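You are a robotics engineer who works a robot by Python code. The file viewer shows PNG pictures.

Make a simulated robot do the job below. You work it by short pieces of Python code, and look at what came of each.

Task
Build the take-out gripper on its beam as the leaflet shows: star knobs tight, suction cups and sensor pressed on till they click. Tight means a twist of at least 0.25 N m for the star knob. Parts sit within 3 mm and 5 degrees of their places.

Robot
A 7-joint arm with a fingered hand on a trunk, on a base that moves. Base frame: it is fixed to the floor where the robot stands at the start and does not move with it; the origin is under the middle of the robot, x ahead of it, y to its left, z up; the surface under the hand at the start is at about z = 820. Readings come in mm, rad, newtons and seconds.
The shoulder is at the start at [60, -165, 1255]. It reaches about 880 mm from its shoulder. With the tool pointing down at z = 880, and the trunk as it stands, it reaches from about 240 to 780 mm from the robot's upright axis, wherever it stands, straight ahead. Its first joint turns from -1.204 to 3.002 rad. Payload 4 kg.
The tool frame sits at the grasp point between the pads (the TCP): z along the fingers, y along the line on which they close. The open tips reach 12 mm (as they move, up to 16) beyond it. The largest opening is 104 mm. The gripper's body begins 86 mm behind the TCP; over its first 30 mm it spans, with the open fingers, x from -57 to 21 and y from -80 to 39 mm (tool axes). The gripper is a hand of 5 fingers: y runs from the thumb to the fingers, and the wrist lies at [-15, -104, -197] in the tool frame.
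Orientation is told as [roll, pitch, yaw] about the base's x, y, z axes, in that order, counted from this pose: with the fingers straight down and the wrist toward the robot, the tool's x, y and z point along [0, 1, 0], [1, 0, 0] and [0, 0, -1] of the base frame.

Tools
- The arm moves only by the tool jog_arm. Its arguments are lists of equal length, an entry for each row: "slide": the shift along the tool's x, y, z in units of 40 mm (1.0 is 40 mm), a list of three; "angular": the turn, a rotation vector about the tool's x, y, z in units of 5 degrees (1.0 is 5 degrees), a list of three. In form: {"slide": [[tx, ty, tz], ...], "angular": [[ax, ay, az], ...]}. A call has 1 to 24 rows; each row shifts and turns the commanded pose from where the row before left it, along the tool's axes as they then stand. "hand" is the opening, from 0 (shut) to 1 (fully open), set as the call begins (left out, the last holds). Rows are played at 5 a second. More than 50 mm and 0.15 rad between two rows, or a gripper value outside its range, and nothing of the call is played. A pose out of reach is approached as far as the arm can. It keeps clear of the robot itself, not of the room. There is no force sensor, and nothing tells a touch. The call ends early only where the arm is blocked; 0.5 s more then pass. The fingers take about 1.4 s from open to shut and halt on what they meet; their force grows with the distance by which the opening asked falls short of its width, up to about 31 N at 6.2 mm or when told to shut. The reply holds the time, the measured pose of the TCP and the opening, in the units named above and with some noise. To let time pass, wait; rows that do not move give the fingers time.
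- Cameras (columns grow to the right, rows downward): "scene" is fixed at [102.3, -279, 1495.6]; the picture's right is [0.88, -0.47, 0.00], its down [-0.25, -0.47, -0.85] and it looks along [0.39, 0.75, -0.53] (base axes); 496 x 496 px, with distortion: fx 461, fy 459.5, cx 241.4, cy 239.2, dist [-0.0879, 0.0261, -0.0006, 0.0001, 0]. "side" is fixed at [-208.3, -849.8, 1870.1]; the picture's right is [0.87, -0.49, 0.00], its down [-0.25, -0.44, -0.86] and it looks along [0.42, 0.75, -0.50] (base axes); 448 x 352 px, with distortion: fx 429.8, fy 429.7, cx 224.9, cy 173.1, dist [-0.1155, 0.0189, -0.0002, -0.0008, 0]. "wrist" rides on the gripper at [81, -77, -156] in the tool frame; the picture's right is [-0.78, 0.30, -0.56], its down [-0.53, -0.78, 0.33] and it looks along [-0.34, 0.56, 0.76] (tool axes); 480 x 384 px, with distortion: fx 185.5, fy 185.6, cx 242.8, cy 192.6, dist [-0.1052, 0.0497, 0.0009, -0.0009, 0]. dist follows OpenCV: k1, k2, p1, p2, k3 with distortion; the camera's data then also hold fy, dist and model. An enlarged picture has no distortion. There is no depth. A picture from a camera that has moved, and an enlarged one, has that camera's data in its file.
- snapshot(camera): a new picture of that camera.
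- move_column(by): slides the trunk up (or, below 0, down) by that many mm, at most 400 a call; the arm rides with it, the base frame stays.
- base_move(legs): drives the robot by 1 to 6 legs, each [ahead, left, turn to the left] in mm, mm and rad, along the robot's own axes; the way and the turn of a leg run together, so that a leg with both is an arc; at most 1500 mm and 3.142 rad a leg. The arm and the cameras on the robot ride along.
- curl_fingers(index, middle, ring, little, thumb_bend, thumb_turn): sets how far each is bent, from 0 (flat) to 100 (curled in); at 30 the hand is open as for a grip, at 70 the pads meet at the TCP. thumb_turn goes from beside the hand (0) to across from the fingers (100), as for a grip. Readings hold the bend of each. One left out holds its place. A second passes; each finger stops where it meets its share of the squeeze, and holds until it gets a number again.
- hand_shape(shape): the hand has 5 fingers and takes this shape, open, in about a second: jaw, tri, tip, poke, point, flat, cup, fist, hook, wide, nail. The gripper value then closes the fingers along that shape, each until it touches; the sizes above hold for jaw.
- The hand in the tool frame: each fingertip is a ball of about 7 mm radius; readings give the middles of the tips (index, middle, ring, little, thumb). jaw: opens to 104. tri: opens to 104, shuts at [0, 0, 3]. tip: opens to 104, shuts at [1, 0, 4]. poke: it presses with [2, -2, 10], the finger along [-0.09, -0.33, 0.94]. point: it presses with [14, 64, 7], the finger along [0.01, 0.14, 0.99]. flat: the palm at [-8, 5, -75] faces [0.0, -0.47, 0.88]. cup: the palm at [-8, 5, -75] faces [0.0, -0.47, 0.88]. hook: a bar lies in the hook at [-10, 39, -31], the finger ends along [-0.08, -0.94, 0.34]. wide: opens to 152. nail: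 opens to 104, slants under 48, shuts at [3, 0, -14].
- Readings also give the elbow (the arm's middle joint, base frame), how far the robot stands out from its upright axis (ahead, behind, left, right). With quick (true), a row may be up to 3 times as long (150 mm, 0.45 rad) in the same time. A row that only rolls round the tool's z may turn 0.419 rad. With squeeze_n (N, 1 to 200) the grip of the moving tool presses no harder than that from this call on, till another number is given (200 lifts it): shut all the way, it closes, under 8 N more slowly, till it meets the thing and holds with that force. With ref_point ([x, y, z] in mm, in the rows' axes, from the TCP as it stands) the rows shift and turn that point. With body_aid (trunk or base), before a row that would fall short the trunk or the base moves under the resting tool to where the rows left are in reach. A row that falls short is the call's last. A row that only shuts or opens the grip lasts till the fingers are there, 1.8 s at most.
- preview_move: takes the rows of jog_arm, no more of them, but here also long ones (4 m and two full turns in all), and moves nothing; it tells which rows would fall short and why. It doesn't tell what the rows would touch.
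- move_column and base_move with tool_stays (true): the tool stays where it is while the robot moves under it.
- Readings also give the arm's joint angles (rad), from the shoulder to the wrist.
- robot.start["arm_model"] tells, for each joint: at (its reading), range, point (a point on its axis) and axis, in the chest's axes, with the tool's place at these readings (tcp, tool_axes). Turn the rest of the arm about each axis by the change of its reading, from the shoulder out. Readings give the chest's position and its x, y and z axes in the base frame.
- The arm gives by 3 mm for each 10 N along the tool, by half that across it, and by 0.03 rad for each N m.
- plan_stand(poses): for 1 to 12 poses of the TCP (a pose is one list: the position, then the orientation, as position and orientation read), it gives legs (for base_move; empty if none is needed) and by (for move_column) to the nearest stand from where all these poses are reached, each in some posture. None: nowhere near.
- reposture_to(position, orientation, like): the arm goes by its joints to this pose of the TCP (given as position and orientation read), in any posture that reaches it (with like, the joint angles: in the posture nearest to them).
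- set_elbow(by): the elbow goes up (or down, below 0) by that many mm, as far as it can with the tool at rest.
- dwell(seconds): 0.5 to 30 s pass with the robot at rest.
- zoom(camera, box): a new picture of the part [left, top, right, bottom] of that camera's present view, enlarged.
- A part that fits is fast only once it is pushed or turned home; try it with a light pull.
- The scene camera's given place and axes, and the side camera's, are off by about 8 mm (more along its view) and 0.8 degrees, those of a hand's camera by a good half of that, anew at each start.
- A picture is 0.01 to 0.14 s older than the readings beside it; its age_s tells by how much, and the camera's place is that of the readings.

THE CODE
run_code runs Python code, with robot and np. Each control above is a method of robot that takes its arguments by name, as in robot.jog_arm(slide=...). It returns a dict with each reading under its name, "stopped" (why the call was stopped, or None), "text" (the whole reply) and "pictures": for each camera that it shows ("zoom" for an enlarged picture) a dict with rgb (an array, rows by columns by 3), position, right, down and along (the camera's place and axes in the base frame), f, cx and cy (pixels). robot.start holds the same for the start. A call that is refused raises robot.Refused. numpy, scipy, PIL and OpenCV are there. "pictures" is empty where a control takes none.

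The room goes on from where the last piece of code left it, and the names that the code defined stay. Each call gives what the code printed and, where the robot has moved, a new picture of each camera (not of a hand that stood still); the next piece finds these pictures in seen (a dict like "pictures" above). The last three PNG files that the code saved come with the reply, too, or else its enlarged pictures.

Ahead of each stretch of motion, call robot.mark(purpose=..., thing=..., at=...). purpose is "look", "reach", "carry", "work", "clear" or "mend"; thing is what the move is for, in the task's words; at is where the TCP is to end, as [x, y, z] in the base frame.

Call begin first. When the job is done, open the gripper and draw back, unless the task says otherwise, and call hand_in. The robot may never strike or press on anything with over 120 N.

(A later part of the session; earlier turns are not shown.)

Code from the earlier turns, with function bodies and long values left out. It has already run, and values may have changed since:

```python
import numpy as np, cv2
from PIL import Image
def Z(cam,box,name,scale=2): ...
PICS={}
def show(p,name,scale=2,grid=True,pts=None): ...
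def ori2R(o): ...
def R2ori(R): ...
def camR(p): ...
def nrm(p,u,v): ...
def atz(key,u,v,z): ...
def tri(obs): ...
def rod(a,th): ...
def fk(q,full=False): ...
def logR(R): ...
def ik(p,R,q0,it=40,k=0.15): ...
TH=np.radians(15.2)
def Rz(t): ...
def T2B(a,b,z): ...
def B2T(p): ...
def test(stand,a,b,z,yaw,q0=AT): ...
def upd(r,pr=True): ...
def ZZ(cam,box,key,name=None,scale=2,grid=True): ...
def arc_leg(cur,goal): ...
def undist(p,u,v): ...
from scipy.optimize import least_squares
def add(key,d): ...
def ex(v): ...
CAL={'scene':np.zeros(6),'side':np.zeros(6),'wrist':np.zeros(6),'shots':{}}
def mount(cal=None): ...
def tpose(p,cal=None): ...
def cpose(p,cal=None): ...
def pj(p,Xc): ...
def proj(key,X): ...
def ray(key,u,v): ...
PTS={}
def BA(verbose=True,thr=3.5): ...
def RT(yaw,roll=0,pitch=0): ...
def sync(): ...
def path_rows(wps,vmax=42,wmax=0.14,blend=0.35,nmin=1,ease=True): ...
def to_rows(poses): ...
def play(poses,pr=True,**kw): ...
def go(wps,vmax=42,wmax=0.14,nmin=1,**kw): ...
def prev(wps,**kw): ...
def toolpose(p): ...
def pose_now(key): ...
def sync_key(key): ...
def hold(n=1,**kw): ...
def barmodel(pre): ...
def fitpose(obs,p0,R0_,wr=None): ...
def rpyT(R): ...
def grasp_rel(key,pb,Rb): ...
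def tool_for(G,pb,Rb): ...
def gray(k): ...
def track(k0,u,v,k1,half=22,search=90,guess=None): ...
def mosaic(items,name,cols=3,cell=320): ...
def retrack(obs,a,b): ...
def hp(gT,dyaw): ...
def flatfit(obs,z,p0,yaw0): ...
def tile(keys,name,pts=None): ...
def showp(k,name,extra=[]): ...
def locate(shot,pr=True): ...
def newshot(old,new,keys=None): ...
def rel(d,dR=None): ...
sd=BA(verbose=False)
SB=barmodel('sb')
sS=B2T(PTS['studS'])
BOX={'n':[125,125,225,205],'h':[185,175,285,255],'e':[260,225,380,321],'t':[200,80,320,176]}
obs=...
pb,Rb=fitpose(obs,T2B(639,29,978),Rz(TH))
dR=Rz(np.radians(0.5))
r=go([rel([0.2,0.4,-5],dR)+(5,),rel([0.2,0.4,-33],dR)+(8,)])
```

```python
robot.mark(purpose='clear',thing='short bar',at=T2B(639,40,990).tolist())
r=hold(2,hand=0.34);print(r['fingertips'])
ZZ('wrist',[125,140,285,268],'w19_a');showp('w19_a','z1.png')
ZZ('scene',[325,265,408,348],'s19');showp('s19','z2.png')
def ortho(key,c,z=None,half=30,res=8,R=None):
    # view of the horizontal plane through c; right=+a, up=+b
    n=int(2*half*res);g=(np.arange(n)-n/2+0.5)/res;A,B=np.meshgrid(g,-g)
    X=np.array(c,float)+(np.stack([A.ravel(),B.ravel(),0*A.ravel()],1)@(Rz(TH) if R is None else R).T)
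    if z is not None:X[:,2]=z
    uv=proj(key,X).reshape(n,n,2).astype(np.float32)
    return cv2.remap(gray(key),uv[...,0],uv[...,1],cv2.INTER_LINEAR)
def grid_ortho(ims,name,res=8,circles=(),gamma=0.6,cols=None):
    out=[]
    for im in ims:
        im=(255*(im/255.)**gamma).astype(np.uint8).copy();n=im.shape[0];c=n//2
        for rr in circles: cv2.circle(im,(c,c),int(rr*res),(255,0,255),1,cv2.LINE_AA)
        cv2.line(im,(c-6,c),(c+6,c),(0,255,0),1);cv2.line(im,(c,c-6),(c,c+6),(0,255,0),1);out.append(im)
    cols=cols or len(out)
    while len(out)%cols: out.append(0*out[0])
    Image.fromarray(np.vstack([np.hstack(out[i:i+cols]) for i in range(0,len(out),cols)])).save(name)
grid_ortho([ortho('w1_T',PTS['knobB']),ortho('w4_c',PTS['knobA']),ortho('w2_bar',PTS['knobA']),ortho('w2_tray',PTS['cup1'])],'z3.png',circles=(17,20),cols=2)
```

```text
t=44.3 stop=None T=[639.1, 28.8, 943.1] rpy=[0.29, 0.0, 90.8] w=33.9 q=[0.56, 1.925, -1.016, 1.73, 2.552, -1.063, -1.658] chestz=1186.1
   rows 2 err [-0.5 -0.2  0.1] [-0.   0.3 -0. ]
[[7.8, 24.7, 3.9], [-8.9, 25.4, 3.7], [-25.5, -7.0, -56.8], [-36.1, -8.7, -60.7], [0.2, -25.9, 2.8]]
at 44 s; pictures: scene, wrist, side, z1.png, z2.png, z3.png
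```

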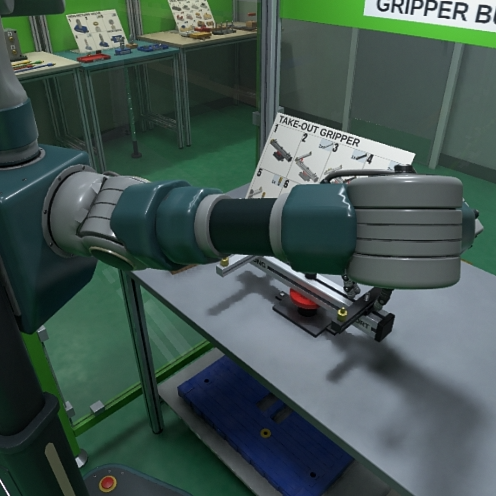

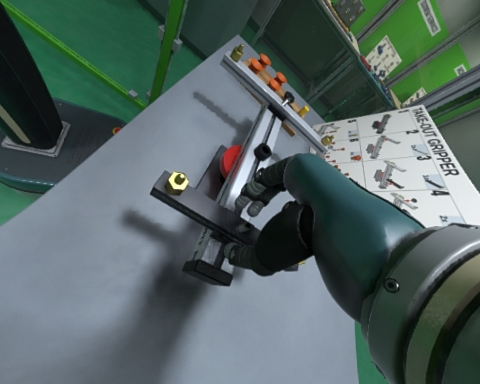

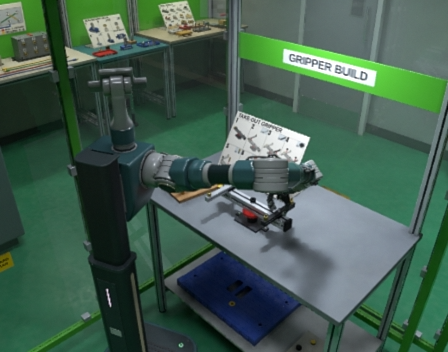

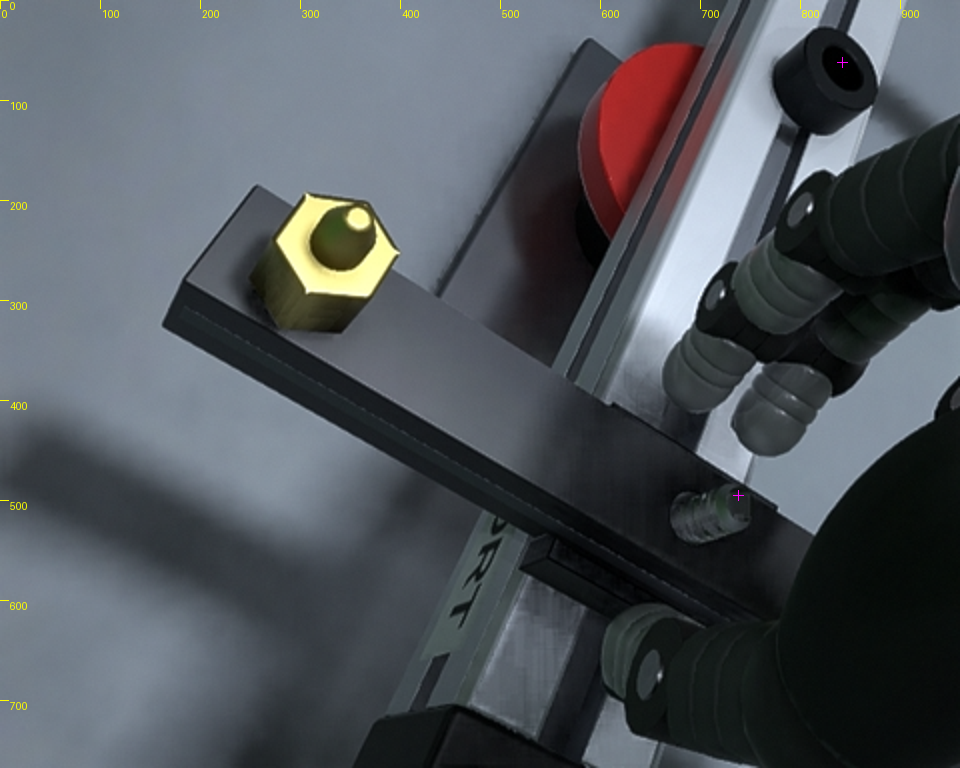

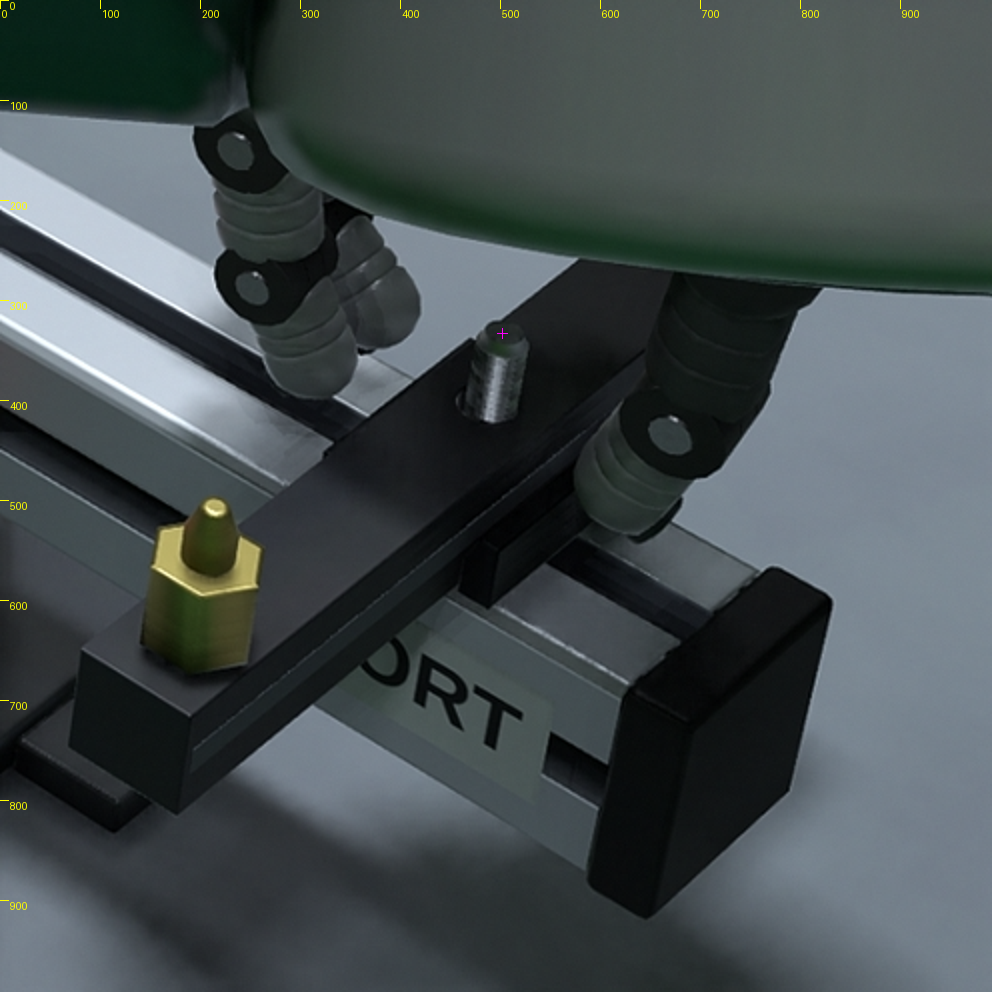

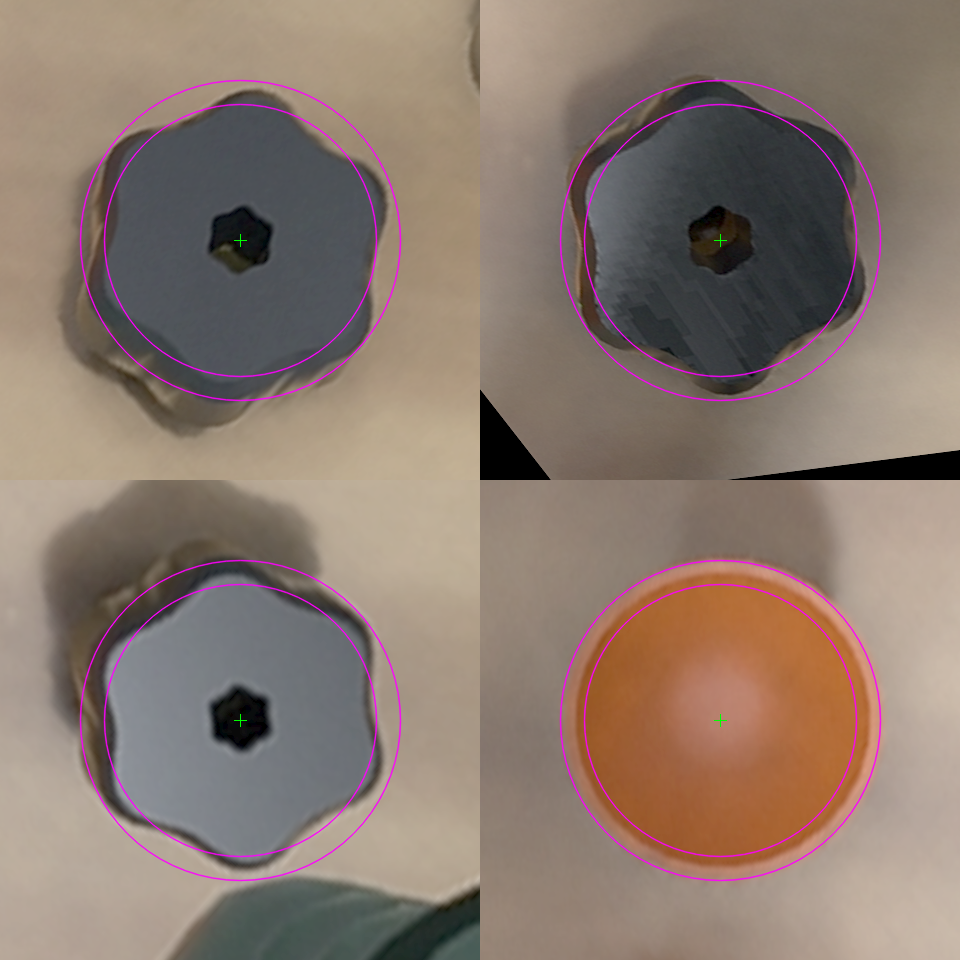

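```python
add('w19_a',{'sock':(843,64),'studS':(739,503)});locate(PICS['w19_a']['shot'])
obs=[('w19_a',SB['sb_near'],358,216),('w19_a',SB['sbC1'],258,185),('w19_a',SB['sbC2'],185,280),('w19_a',SB['sbC2b'],162,325),('s19',SB['sb_near'],214,507),('s19',SB['sbC1'],80,652),('s19',SB['sbC2'],190,716),('s19',SB['sbC2b'],177,814),('s19',SB['sb_hole'],486,404)]
pb,Rb=fitpose(obs,T2B(639,29,938),Rz(TH));print(B2T(pb),rpyT(Rb))
assert pb[2]<939.5
PTS['nipS_near']=pb+Rb@SB['sb_near'];PTS['nipS_far']=pb+Rb@SB['sb_far']
add('w19_a',{'nipS_near':(358,216)});add('s19',{'nipS_near':(214,507)})
kB=B2T(PTS['knobB']);print(kB)
robot.mark(purpose='reach',thing='star knob',at=T2B(kB[0],kB[1],855).tolist())
r=go([(T2B(640,34,985),RT(90.8),22),(T2B(672,300,992),RT(104)),(T2B(696,440,960),RT(112)),(T2B(kB[0],kB[1],895),RT(112),28)],hand=0.55)
print(r['fingertips'],B2T(r['elbow']))
ZZ('wrist',[120,120,330,288],'w20_a');showp('w20_a','z1.png')
```

```text
shot 23 [-0.6  0.9 -0.3 -0.6 -0.2 -0.3] res {'studS': [0.1, -1.6], 'sock': [-0.3, 1.4]}
res px [ 0.6 -0.5 -1.  -0.3  0.1 -0.9  1.   0.2 -0.1  0.3  0.8 -0.8  0.5  1.  -0.1  0.6  0.   0.2] sd [0.1 0.2 0.3 5.4 3.4 3. ]
[639.1  29.5 937.2] [-0.3  0.   0.5]
[699.6 471.9 858.4]
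t=48.0 stop=None T=[700.5, 470.1, 896.0] rpy=[-0.0, -0.23, 111.82] w=55.4 q=[0.92, 0.571, -0.764, 1.44, 1.48, -1.459, -0.916] chestz=1183.8
   rows 16 err [ 0.9 -1.8  1. ] [ 0.2  0.1 -0.2]
[[7.7, 35.4, 4.0], [-8.9, 36.3, 3.7], [-25.2, -7.3, -54.4], [-36.1, -8.7, -60.7], [-0.1, -36.3, 3.0]] [ 564.5  129.3 1015.2]
at 48 s; pictures: scene, wrist, side, z1.png
```

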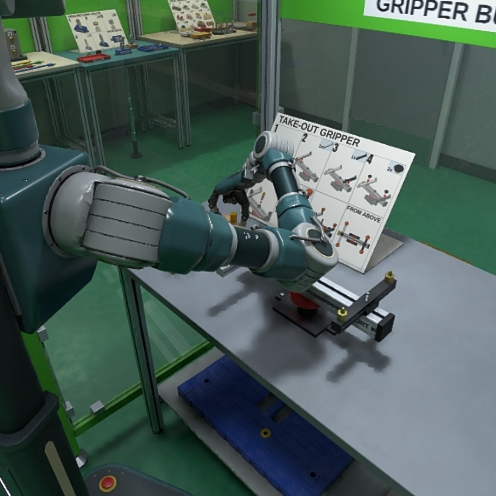

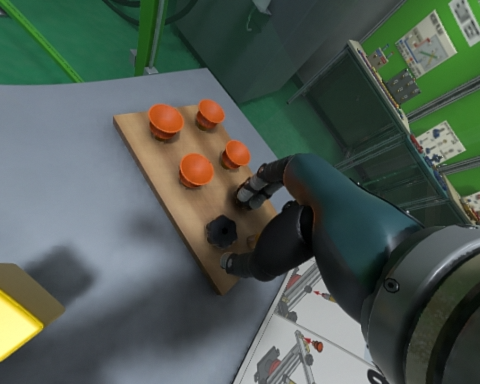

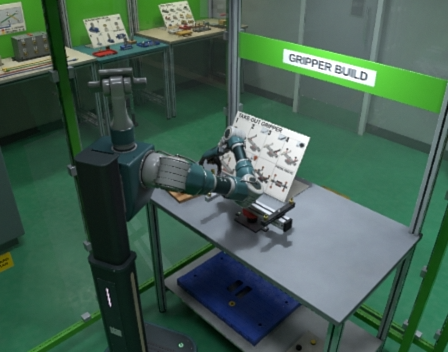

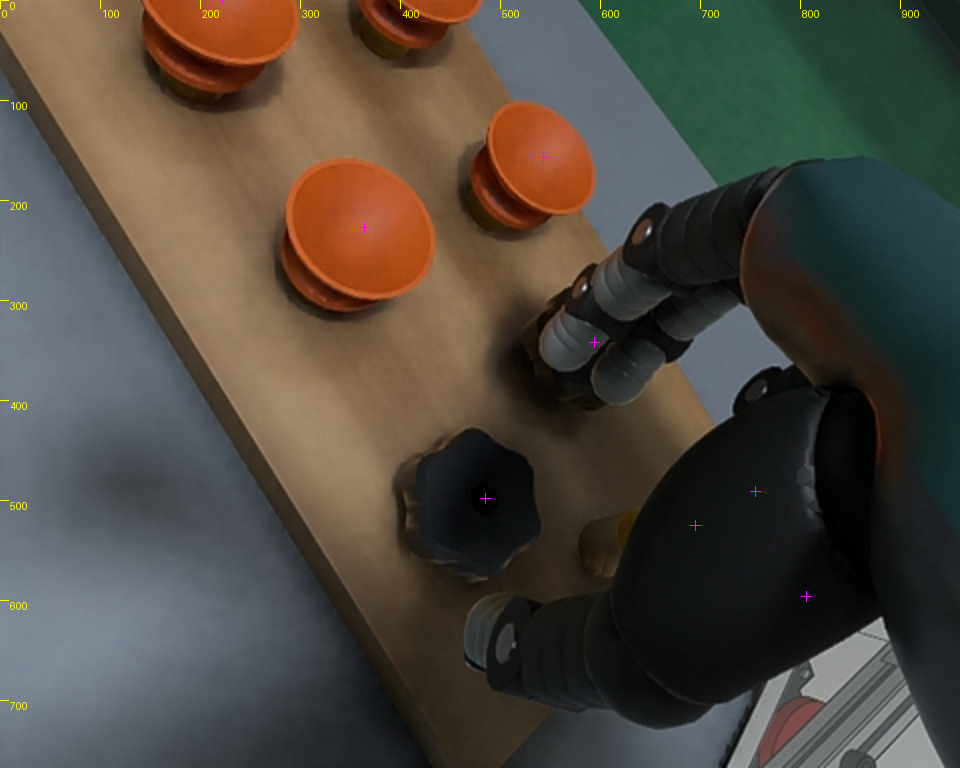

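```python
add('w20_a',{'knobB':(484,500),'cup4':(361,228),'cup3':(541,157)});locate(PICS['w20_a']['shot']);print(pose_now('w20_a'))
sync_key('w20_a')
r=upd(robot.set_elbow(by=90));print(B2T(r['elbow']))
r=go([(T2B(kB[0],kB[1],855),RT(112))],vmax=20);print(B2T(r['elbow']))
ZZ('wrist',[190,170,300,258],'w21_h');showp('w21_h','z1.png')
```

```text
shot 24 [ 0.1  0.6  0.1  0.1  0.2 -0.6] res {'knobB': [-0.9, -0.5], 'cup3': [0.8, 0.6], 'cup4': [0.9, -0.2]}
(array([701.2, 471. , 895.1]), array([  0. ,  -0.2, 111.8]))
t=49.4 stop=None T=[701.0, 471.8, 893.9] rpy=[0.06, -0.23, 111.82] w=55.4 q=[1.276, 0.726, -1.384, 1.438, 1.868, -1.112, -0.955] chestz=1185.7
[ 595.1  101.1 1111.7]
t=50.5 stop=None T=[698.6, 472.0, 854.3] rpy=[-0.06, 0.23, 112.17] w=55.4 q=[1.204, 0.702, -1.388, 1.401, 1.836, -1.068, -1.004] chestz=1185.8
   rows 4 err [-1.   0.2 -0.7] [-0.2 -0.1  0.2]
[ 591.5  105.3 1089.9]
at 51 s; pictures: scene, wrist, side, z1.png
```

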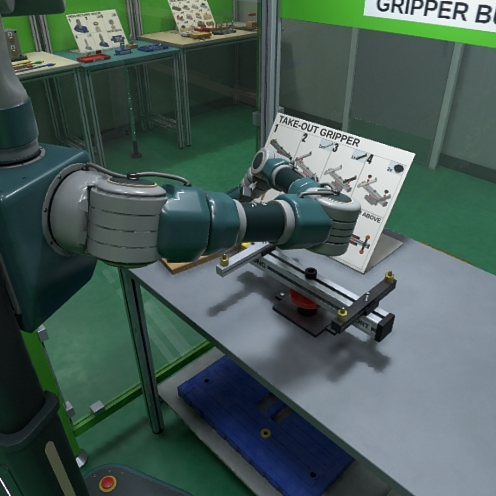

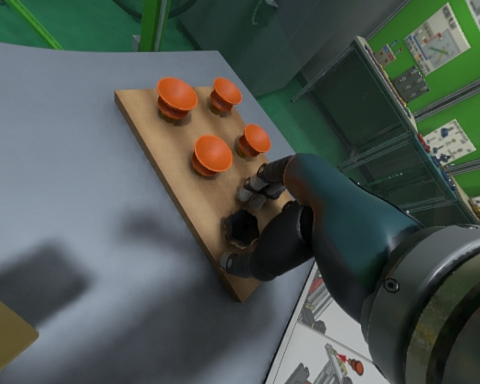

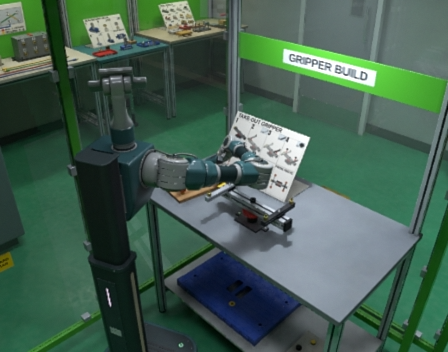

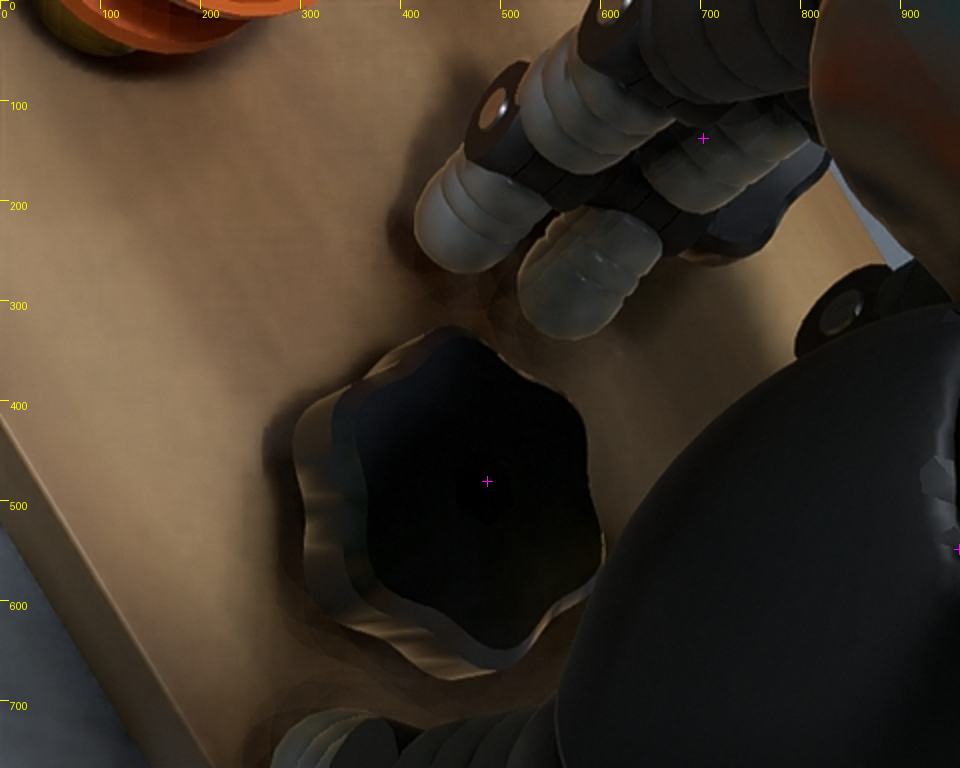

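```python
r=hold(3,hand=0,squeeze_n=16);print(r['fingertips'])
ZZ('wrist',[190,170,300,258],'w22_h')
sL=B2T(PTS['studL'])
robot.mark(purpose='carry',thing='star knob',at=T2B(sL[0],sL[1],970).tolist())
r=go([(T2B(kB[0],kB[1],890),RT(112),18),(T2B(675,400,985),RT(112),36),(T2B(642,305,992),RT(112),32),(T2B(sL[0],sL[1],981),RT(112),14)])
print(r['fingertips'],B2T(r['elbow']),r.get("joints allow a turn about the tool's z of"))
ZZ('wrist',[190,170,300,258],'w23_h');showp('w23_h','z1.png',[PTS['studL']-[0,0,13.5]])
ZZ('wrist',[80,60,330,260],'w23_a');showp('w23_a','z2.png')
ZZ('scene',[222,190,305,273],'s23');showp('s23','z3.png')
```

```text
t=52.5 stop=None T=[698.6, 472.1, 854.3] rpy=[-0.11, 0.23, 112.17] w=28.8 q=[1.206, 0.702, -1.388, 1.403, 1.834, -1.068, -1.004] chestz=1185.7
   rows 3 err [-1.   0.3 -0.7] [-0.2 -0.2  0.2]
[[9.3, 20.9, 3.7], [-8.6, 22.6, 3.9], [-24.9, -6.7, -61.4], [-35.8, -8.2, -67.3], [-0.5, -22.8, 3.2]]
t=55.2 stop=None T=[636.4, 289.3, 981.9] rpy=[-0.11, 0.23, 112.17] w=28.8 q=[1.375, 1.302, -1.337, 1.915, 2.059, -1.25, -0.991] chestz=1179.7
   rows 11 err [-1.3  0.1  0.9] [-0.2 -0.2  0.2]
[[9.3, 20.9, 3.7], [-8.6, 22.6, 3.9], [-26.8, -4.0, -66.4], [-37.4, -5.2, -70.7], [-0.5, -22.8, 3.2]] [ 505.7  -63.1 1161. ] [3.316, -2.443]
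at 55 s; pictures: scene, wrist, side, z1.png, z2.png, z3.png
```

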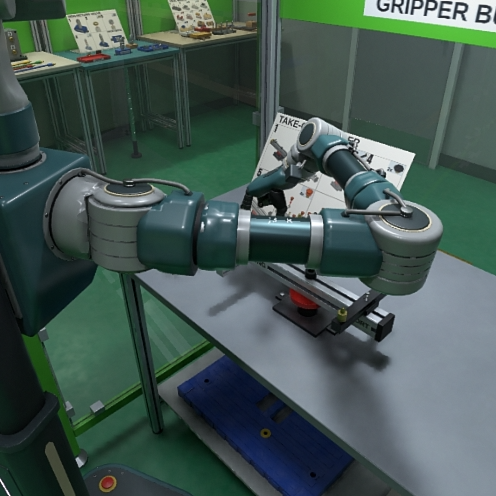

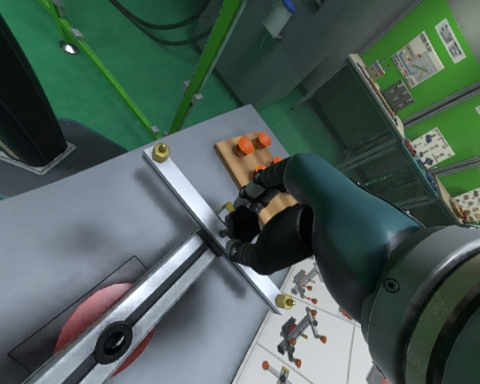

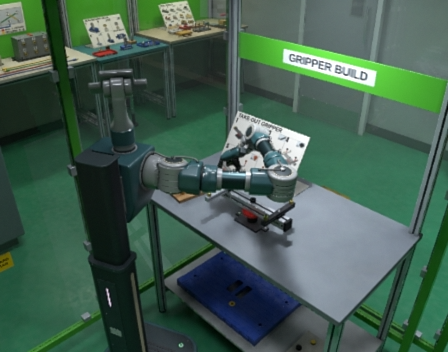

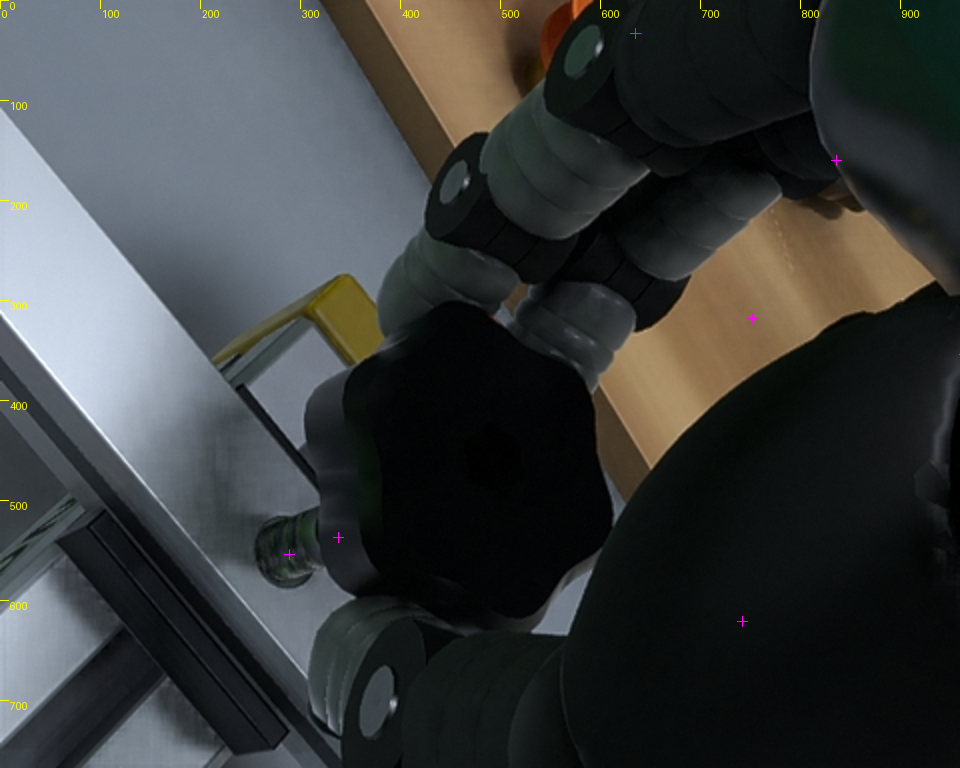

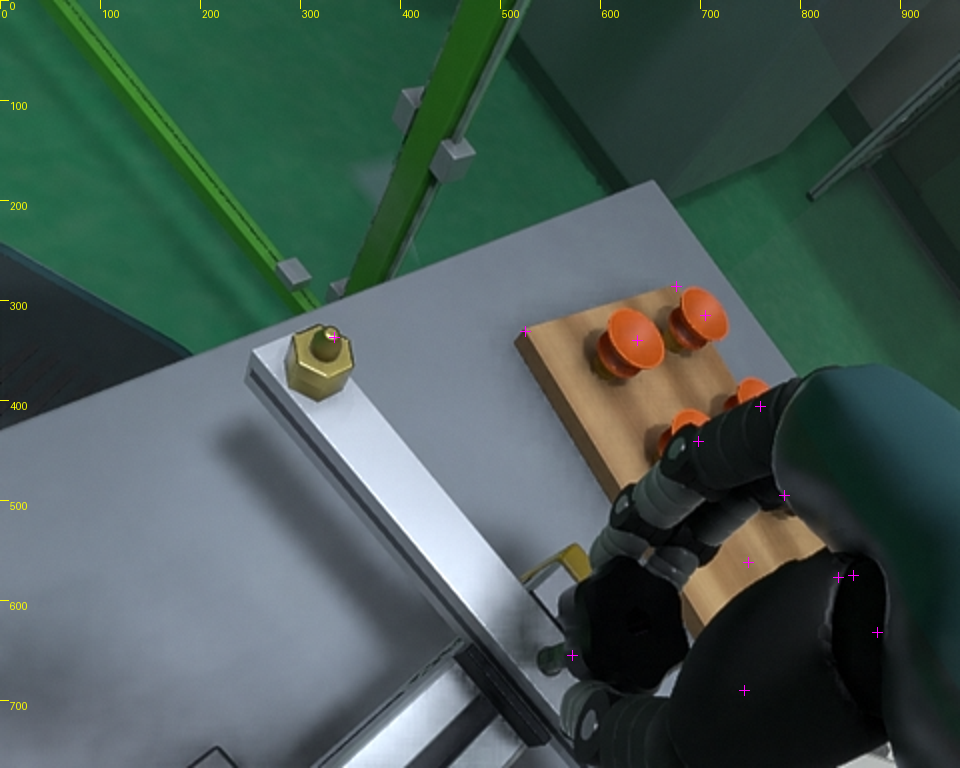

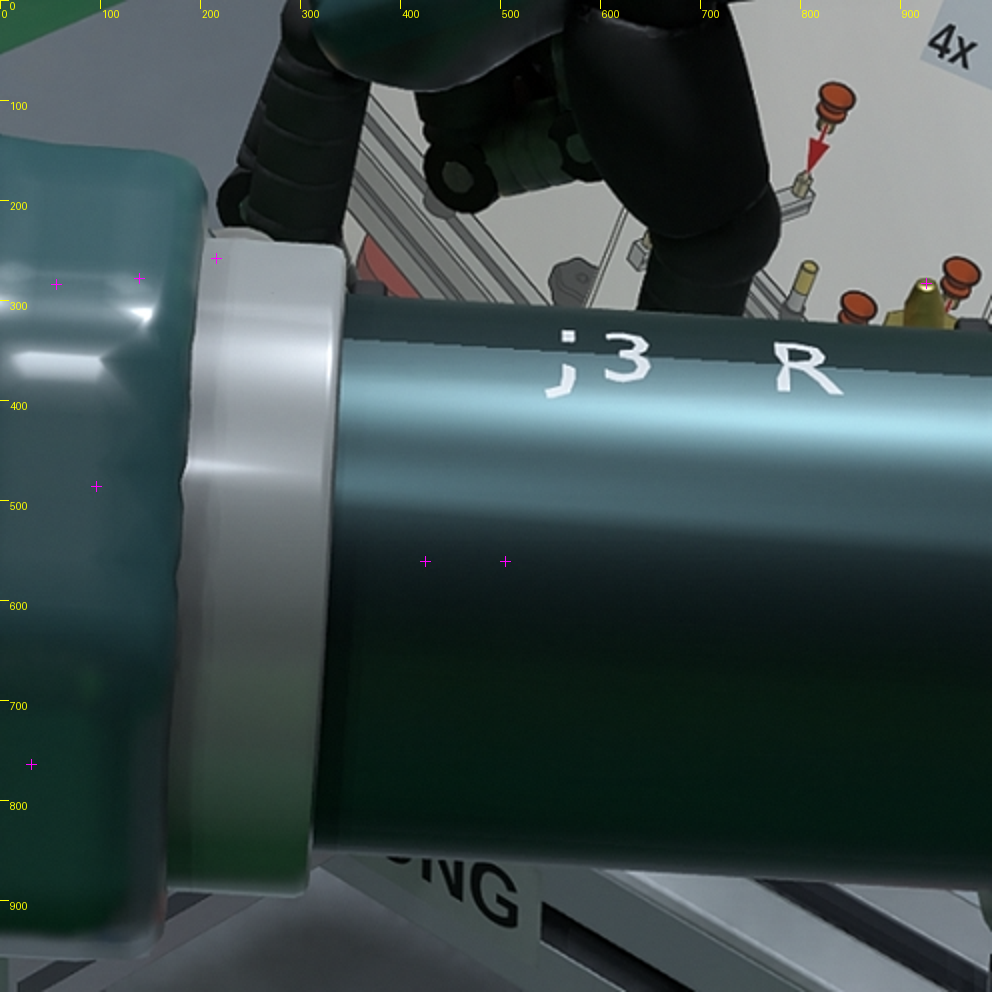

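```python
def bright(key,box,g=0.35,k=2):
    im=gray(key)[box[1]:box[3],box[0]:box[2]].astype(np.float32);im=cv2.GaussianBlur(im,(0,0),1.5)
    im=np.clip(255*(im/160)**g,0,255).astype(np.uint8);return cv2.resize(im,None,fx=k,fy=k,interpolation=cv2.INTER_CUBIC) if k!=1 else im
Image.fromarray(np.hstack([bright(k,(260,260,660,720),k=1) for k in ('w21_h','w22_h','w23_h')])).save('z1.png')
ZZ('side',[205,140,280,199],'d23');showp('d23','z2.png')
ZZ('wrist',[250,280,375,384],'w23_e');showp('w23_e','z3.png')
```

```text
at 55 s; pictures: z1.png, z2.png, z3.png
```

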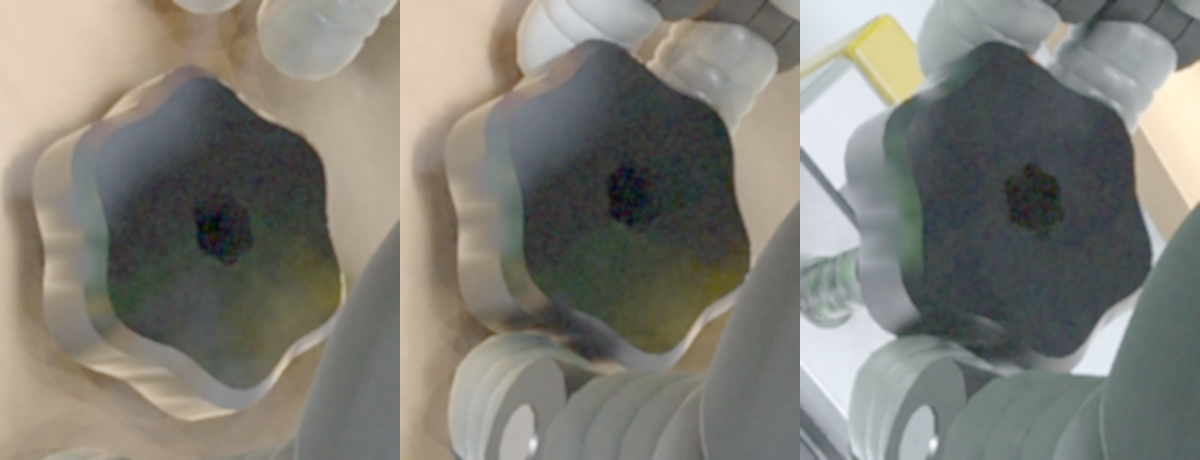

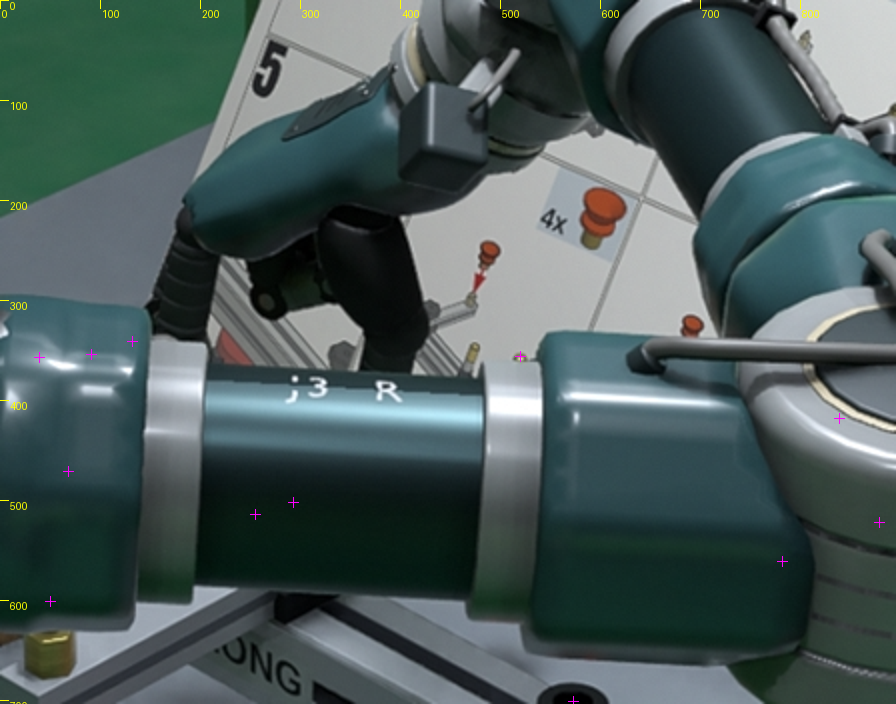

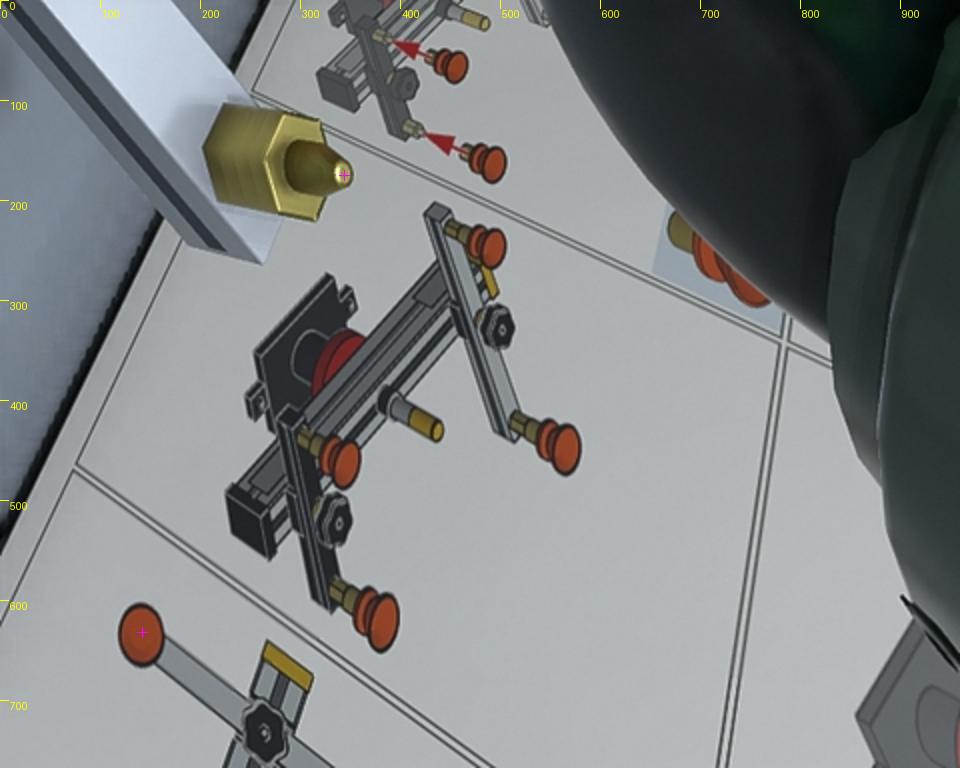

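```python
from scipy.ndimage import map_coordinates,gaussian_filter
add('w23_a',{'nipL_near':(331,332),'cup2':(636,339),'cup1':(704,314),'trayC4':(524,332)});add('w23_e',{'nipL_far':(342,174),'lf2':(141,634)})
ZZ('wrist',[70,290,190,384],'w23_s');showp('w23_s','z2.png')
def tproj(key,Xt):
    mp,mR=mount();return pj(PICS[key],(np.array(Xt)-mp)@mR)
def tray_(key,u,v,z):
    mp,mR=mount();d=mR@nrm(PICS[key],u,v);return mp+d*(z-mp[2])/d[2]
def logim(key,s=1.6): return gaussian_filter(np.log(gray(key).astype(np.float32).mean(2)+6),s)
def edge_search(L,uv,n,rng,sign=1):
    t=np.arange(-rng,rng+.01,0.5);P=uv[:,None,:]+t[None,:,None]*n[:,None,:]
    I=map_coordinates(L,[P[...,1],P[...,0]],order=1,mode='nearest');g=np.gradient(I,axis=1)*2
    g=g*sign if sign else np.abs(g);j=g.argmax(1);return t[j],g[np.arange(len(j)),j]
def knob_pts(ph,th,dr,z): 
    r=18.3+1.6*np.cos(6*(th-ph))+dr;return np.stack([r*np.cos(th),r*np.sin(th),0*th+z],1)
# knob frame = tool axes (z down), origin top centre
c21=tray_('w21_h',483,490,-3.9);print(c21,tray_('w22_h',491,456,-4.2),tray_('w23_h',493,459,-4.2))
th=np.radians(np.arange(0,360,3.));ph=np.radians(0)
def drawpts(key,sets,box=(260,260,660,720)):
    im=bright(key,box,k=2).copy()
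    for uv,col in sets:
        for u,v in uv: cv2.circle(im,(int((u-box[0])*2),int((v-box[1])*2)),1,col,-1)
    return im
im=drawpts('w21_h',[(tproj('w21_h',c21+knob_pts(ph,th,-1.5,0)),(255,0,0)),(tproj('w21_h',c21+knob_pts(ph,th,0,1.5)),(0,255,0)),(tproj('w21_h',c21+knob_pts(ph,th,0,12)),(0,0,255))])
Image.fromarray(im).save('z1.png')
```

```text
[-1.4 -1.3 -3.9] [-0.8  2.9 -4.2] [-1.2  2.7 -4.2]
at 55 s; pictures: z2.png, z1.png
```

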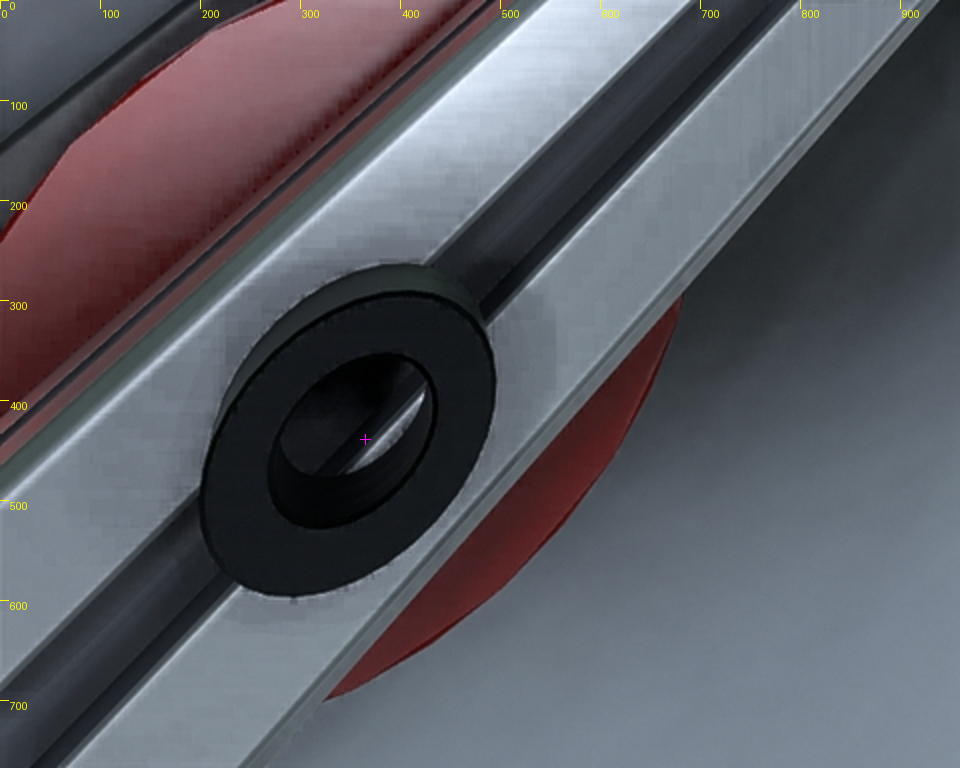

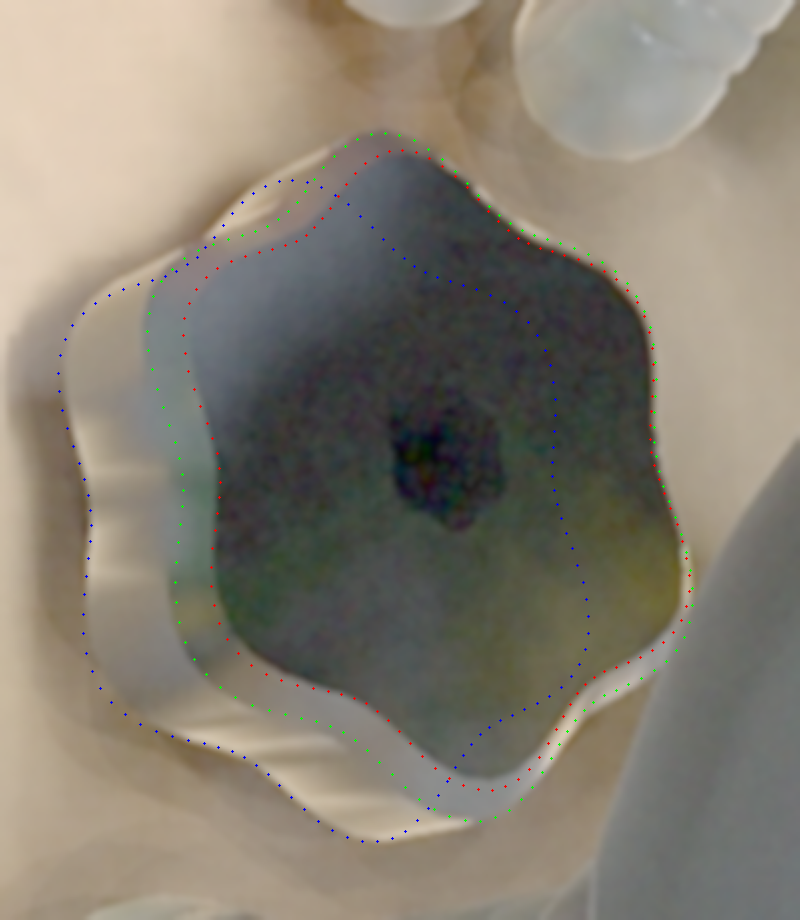

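```python
def fit_knob(key,c0,ph0=0.,rv0=(0,0),rng=(7,5,3,3),box=(260,260,660,720),wt=0.1,free_z=True):
    L=logim(key);x=np.r_[c0,rv0,ph0].astype(float);th=np.radians(np.arange(0,360,3.))
    def pts(x,dr,z,t=th): return x[:3]+knob_pts(0,t,dr,z)@(ex(np.r_[x[3:5],0])@Rz(x[5])).T
    for rg in rng:
        D=[]
        for dr,z in ((-2,0),(0,12)):
            uv=tproj(key,pts(x,dr,z));tg=np.roll(uv,-1,0)-np.roll(uv,1,0);n=np.stack([tg[:,1],-tg[:,0]],1);n/=np.linalg.norm(n,axis=1)[:,None]
            n*=np.sign(np.sum(n*(uv-uv.mean(0)),1).mean())
            t,g=edge_search(L,uv,n,rg,sign=1 if z==0 else 0)
            ok=g>0.03
            if z>0:
                ax=tproj(key,x[:3]+[0,0,12])-tproj(key,x[:3]);ok&=(n@ax/np.linalg.norm(ax)>0.35)
            D.append((dr,z,ok,uv+t[:,None]*n,n))
        def res(x):
            return np.concatenate([np.sum((tproj(key,pts(x,dr,z))-q)*n,1)[ok] for dr,z,ok,q,n in D]+[(x[3:5]-rv0)/wt*3,[(x[2]-c0[2])*(1.5 if free_z else 30)]])
        s=least_squares(res,x,loss='cauchy',f_scale=1.0,x_scale=[1,1,1,.03,.03,.03]);x=s.x
    im=drawpts(key,[(tproj(key,pts(x,-2,0)),(255,0,0)),(tproj(key,pts(x,0,12))[D[1][2]],(0,0,255))],box)
    R=ex(np.r_[x[3:5],0])
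    print(key,'top',x[:3],'tilt deg',np.degrees(x[3:5]),'phase',round(np.degrees(x[5]),1),'hub',x[:3]+R@[0,0,25],'rms',round(float(np.median(np.abs(s.fun))),2),len(s.fun))
    return x,im
ims=[];KF={}
for k,c in (('w21_h',c21),('w22_h',tray_('w22_h',491,456,-4.2)),('w23_h',tray_('w23_h',493,459,-4.2))):
    KF[k],im=fit_knob(k,c);ims.append(im)
Image.fromarray(np.hstack(ims[1:])).save('z1.png')
add('w23_s',{'sock':(354,438)});locate(PICS['w23_s']['shot']);print(pose_now('w23_h'))
```

```text
w21_h top [-0.6 -1.7 -5.2] tilt deg [-1.5 -0.8] phase -0.2 hub [-1.  -1.1 19.8] rms 1.63 155
w22_h top [-0.2  2.1 -6.3] tilt deg [-0.3  0. ] phase -0.2 hub [-0.1  2.3 18.7] rms 1.85 154
w23_h top [-1.7  3.  -3.6] tilt deg [-4.9 -0.5] phase -2.9 hub [-1.9  5.1 21.3] rms 1.57 131
shot 28 [ 0.9  0.7 -0.5  0.4  0.5  0.5] res {'sock': [0.1, 0.2], 'cup1': [0.3, 0.4], 'cup2': [0.2, -0.2], 'trayC4': [0.2, -2.0], 'lf2': [-0.5, -0.1], 'nipL_near': [0.4, 2.5], 'nipL_far': [0.2, -0.5]}
(array([637.1, 289.7, 981.2]), array([ -0.1,   0.1, 112.2]))
at 55 s; pictures: z1.png
```

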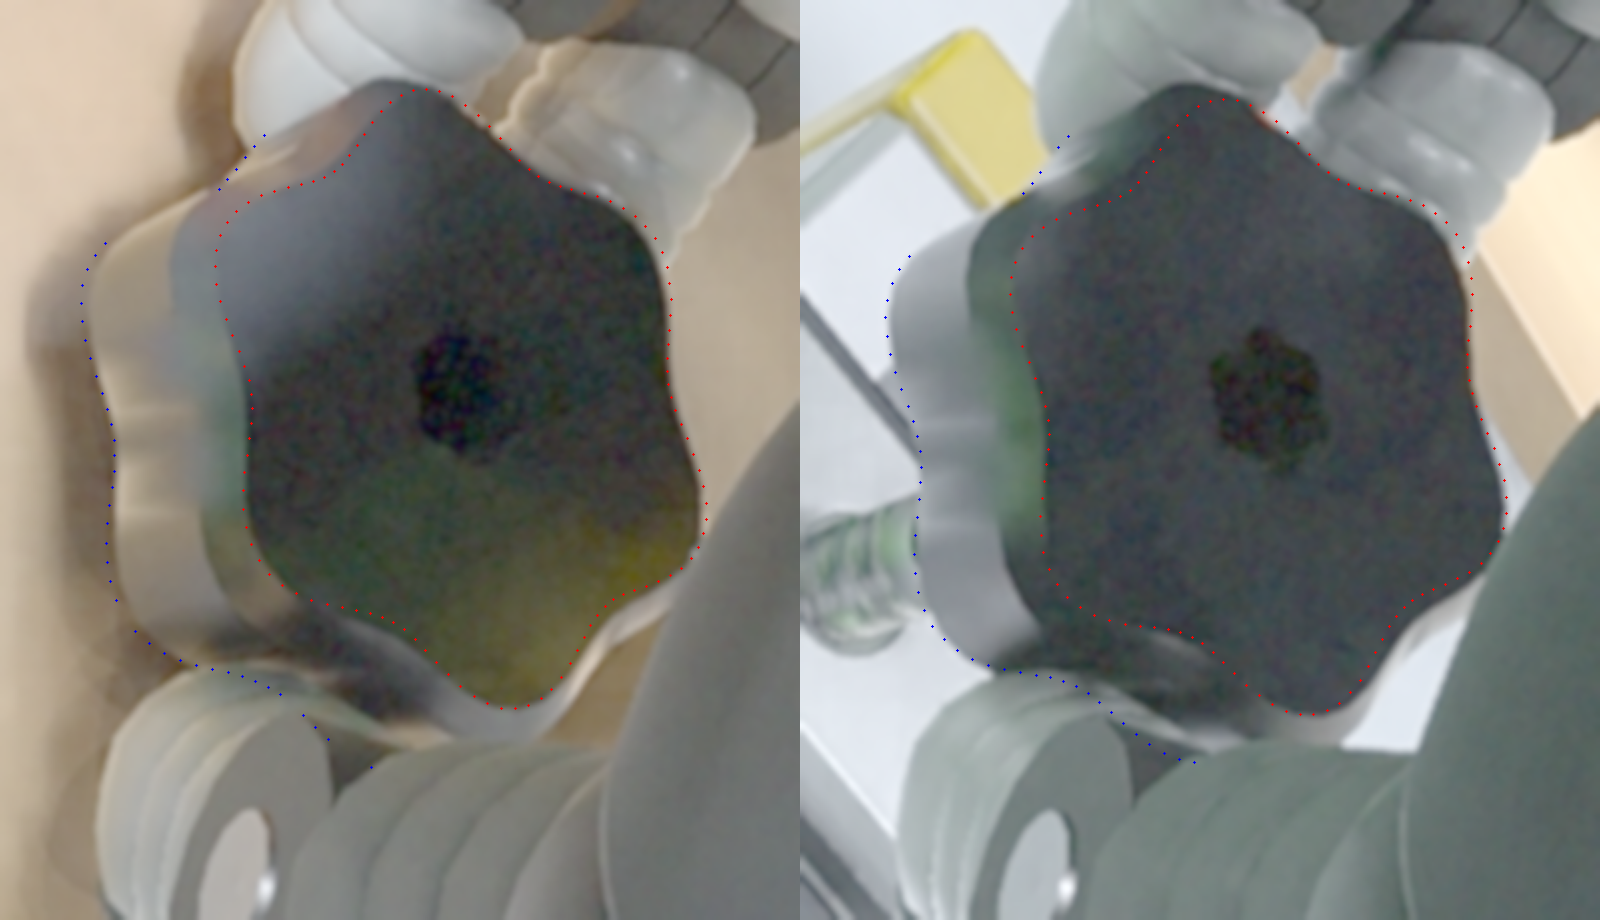

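```python
r=go([rel([0.5,-3.0,-4])+(4,),rel([0.5,-3.0,-12.2])+(4,)]);print(r['fingertips'])
BOX={'h':[190,170,300,258],'a':[80,60,330,260],'e':[250,280,375,384],'s':[70,290,190,384]}
newshot('w23','w24');print(pose_now('w24_h'))
Image.fromarray(np.hstack([bright(k,(220,260,660,720),k=1) for k in ('w23_h','w24_h')])).resize((1320,690)).save('z1.png')
print(track('w23_h',493,459,'w24_h',half=150,search=40))
```

```text
t=56.7 stop=None T=[637.9, 286.9, 971.1] rpy=[-0.06, 0.23, 112.17] w=29.0 q=[1.351, 1.304, -1.344, 1.904, 2.053, -1.234, -1.016] chestz=1179.8
   rows 5 err [-0.3  0.7  2.3] [-0.2 -0.1  0.2]
[[9.3, 20.9, 3.7], [-8.6, 22.6, 3.9], [-26.8, -4.0, -66.4], [-37.4, -5.2, -70.7], [-0.5, -22.8, 3.2]]
shot 29 [ 0.3  0.4 -0.   0.1  0.4  0.2] res {'sock': [0.6, 0.1], 'cup1': [0.7, 0.4], 'cup2': [-0.4, -0.3], 'trayC4': [-0.4, -2.0], 'lf2': [-0.0, 0.5], 'nipL_far': [-0.5, 0.1]}
(array([638.9, 287.1, 970.3]), array([ -0. ,   0.1, 112.2]))
(493, 459, 0.8397159576416016)
at 57 s; pictures: scene, wrist, side, z1.png
```

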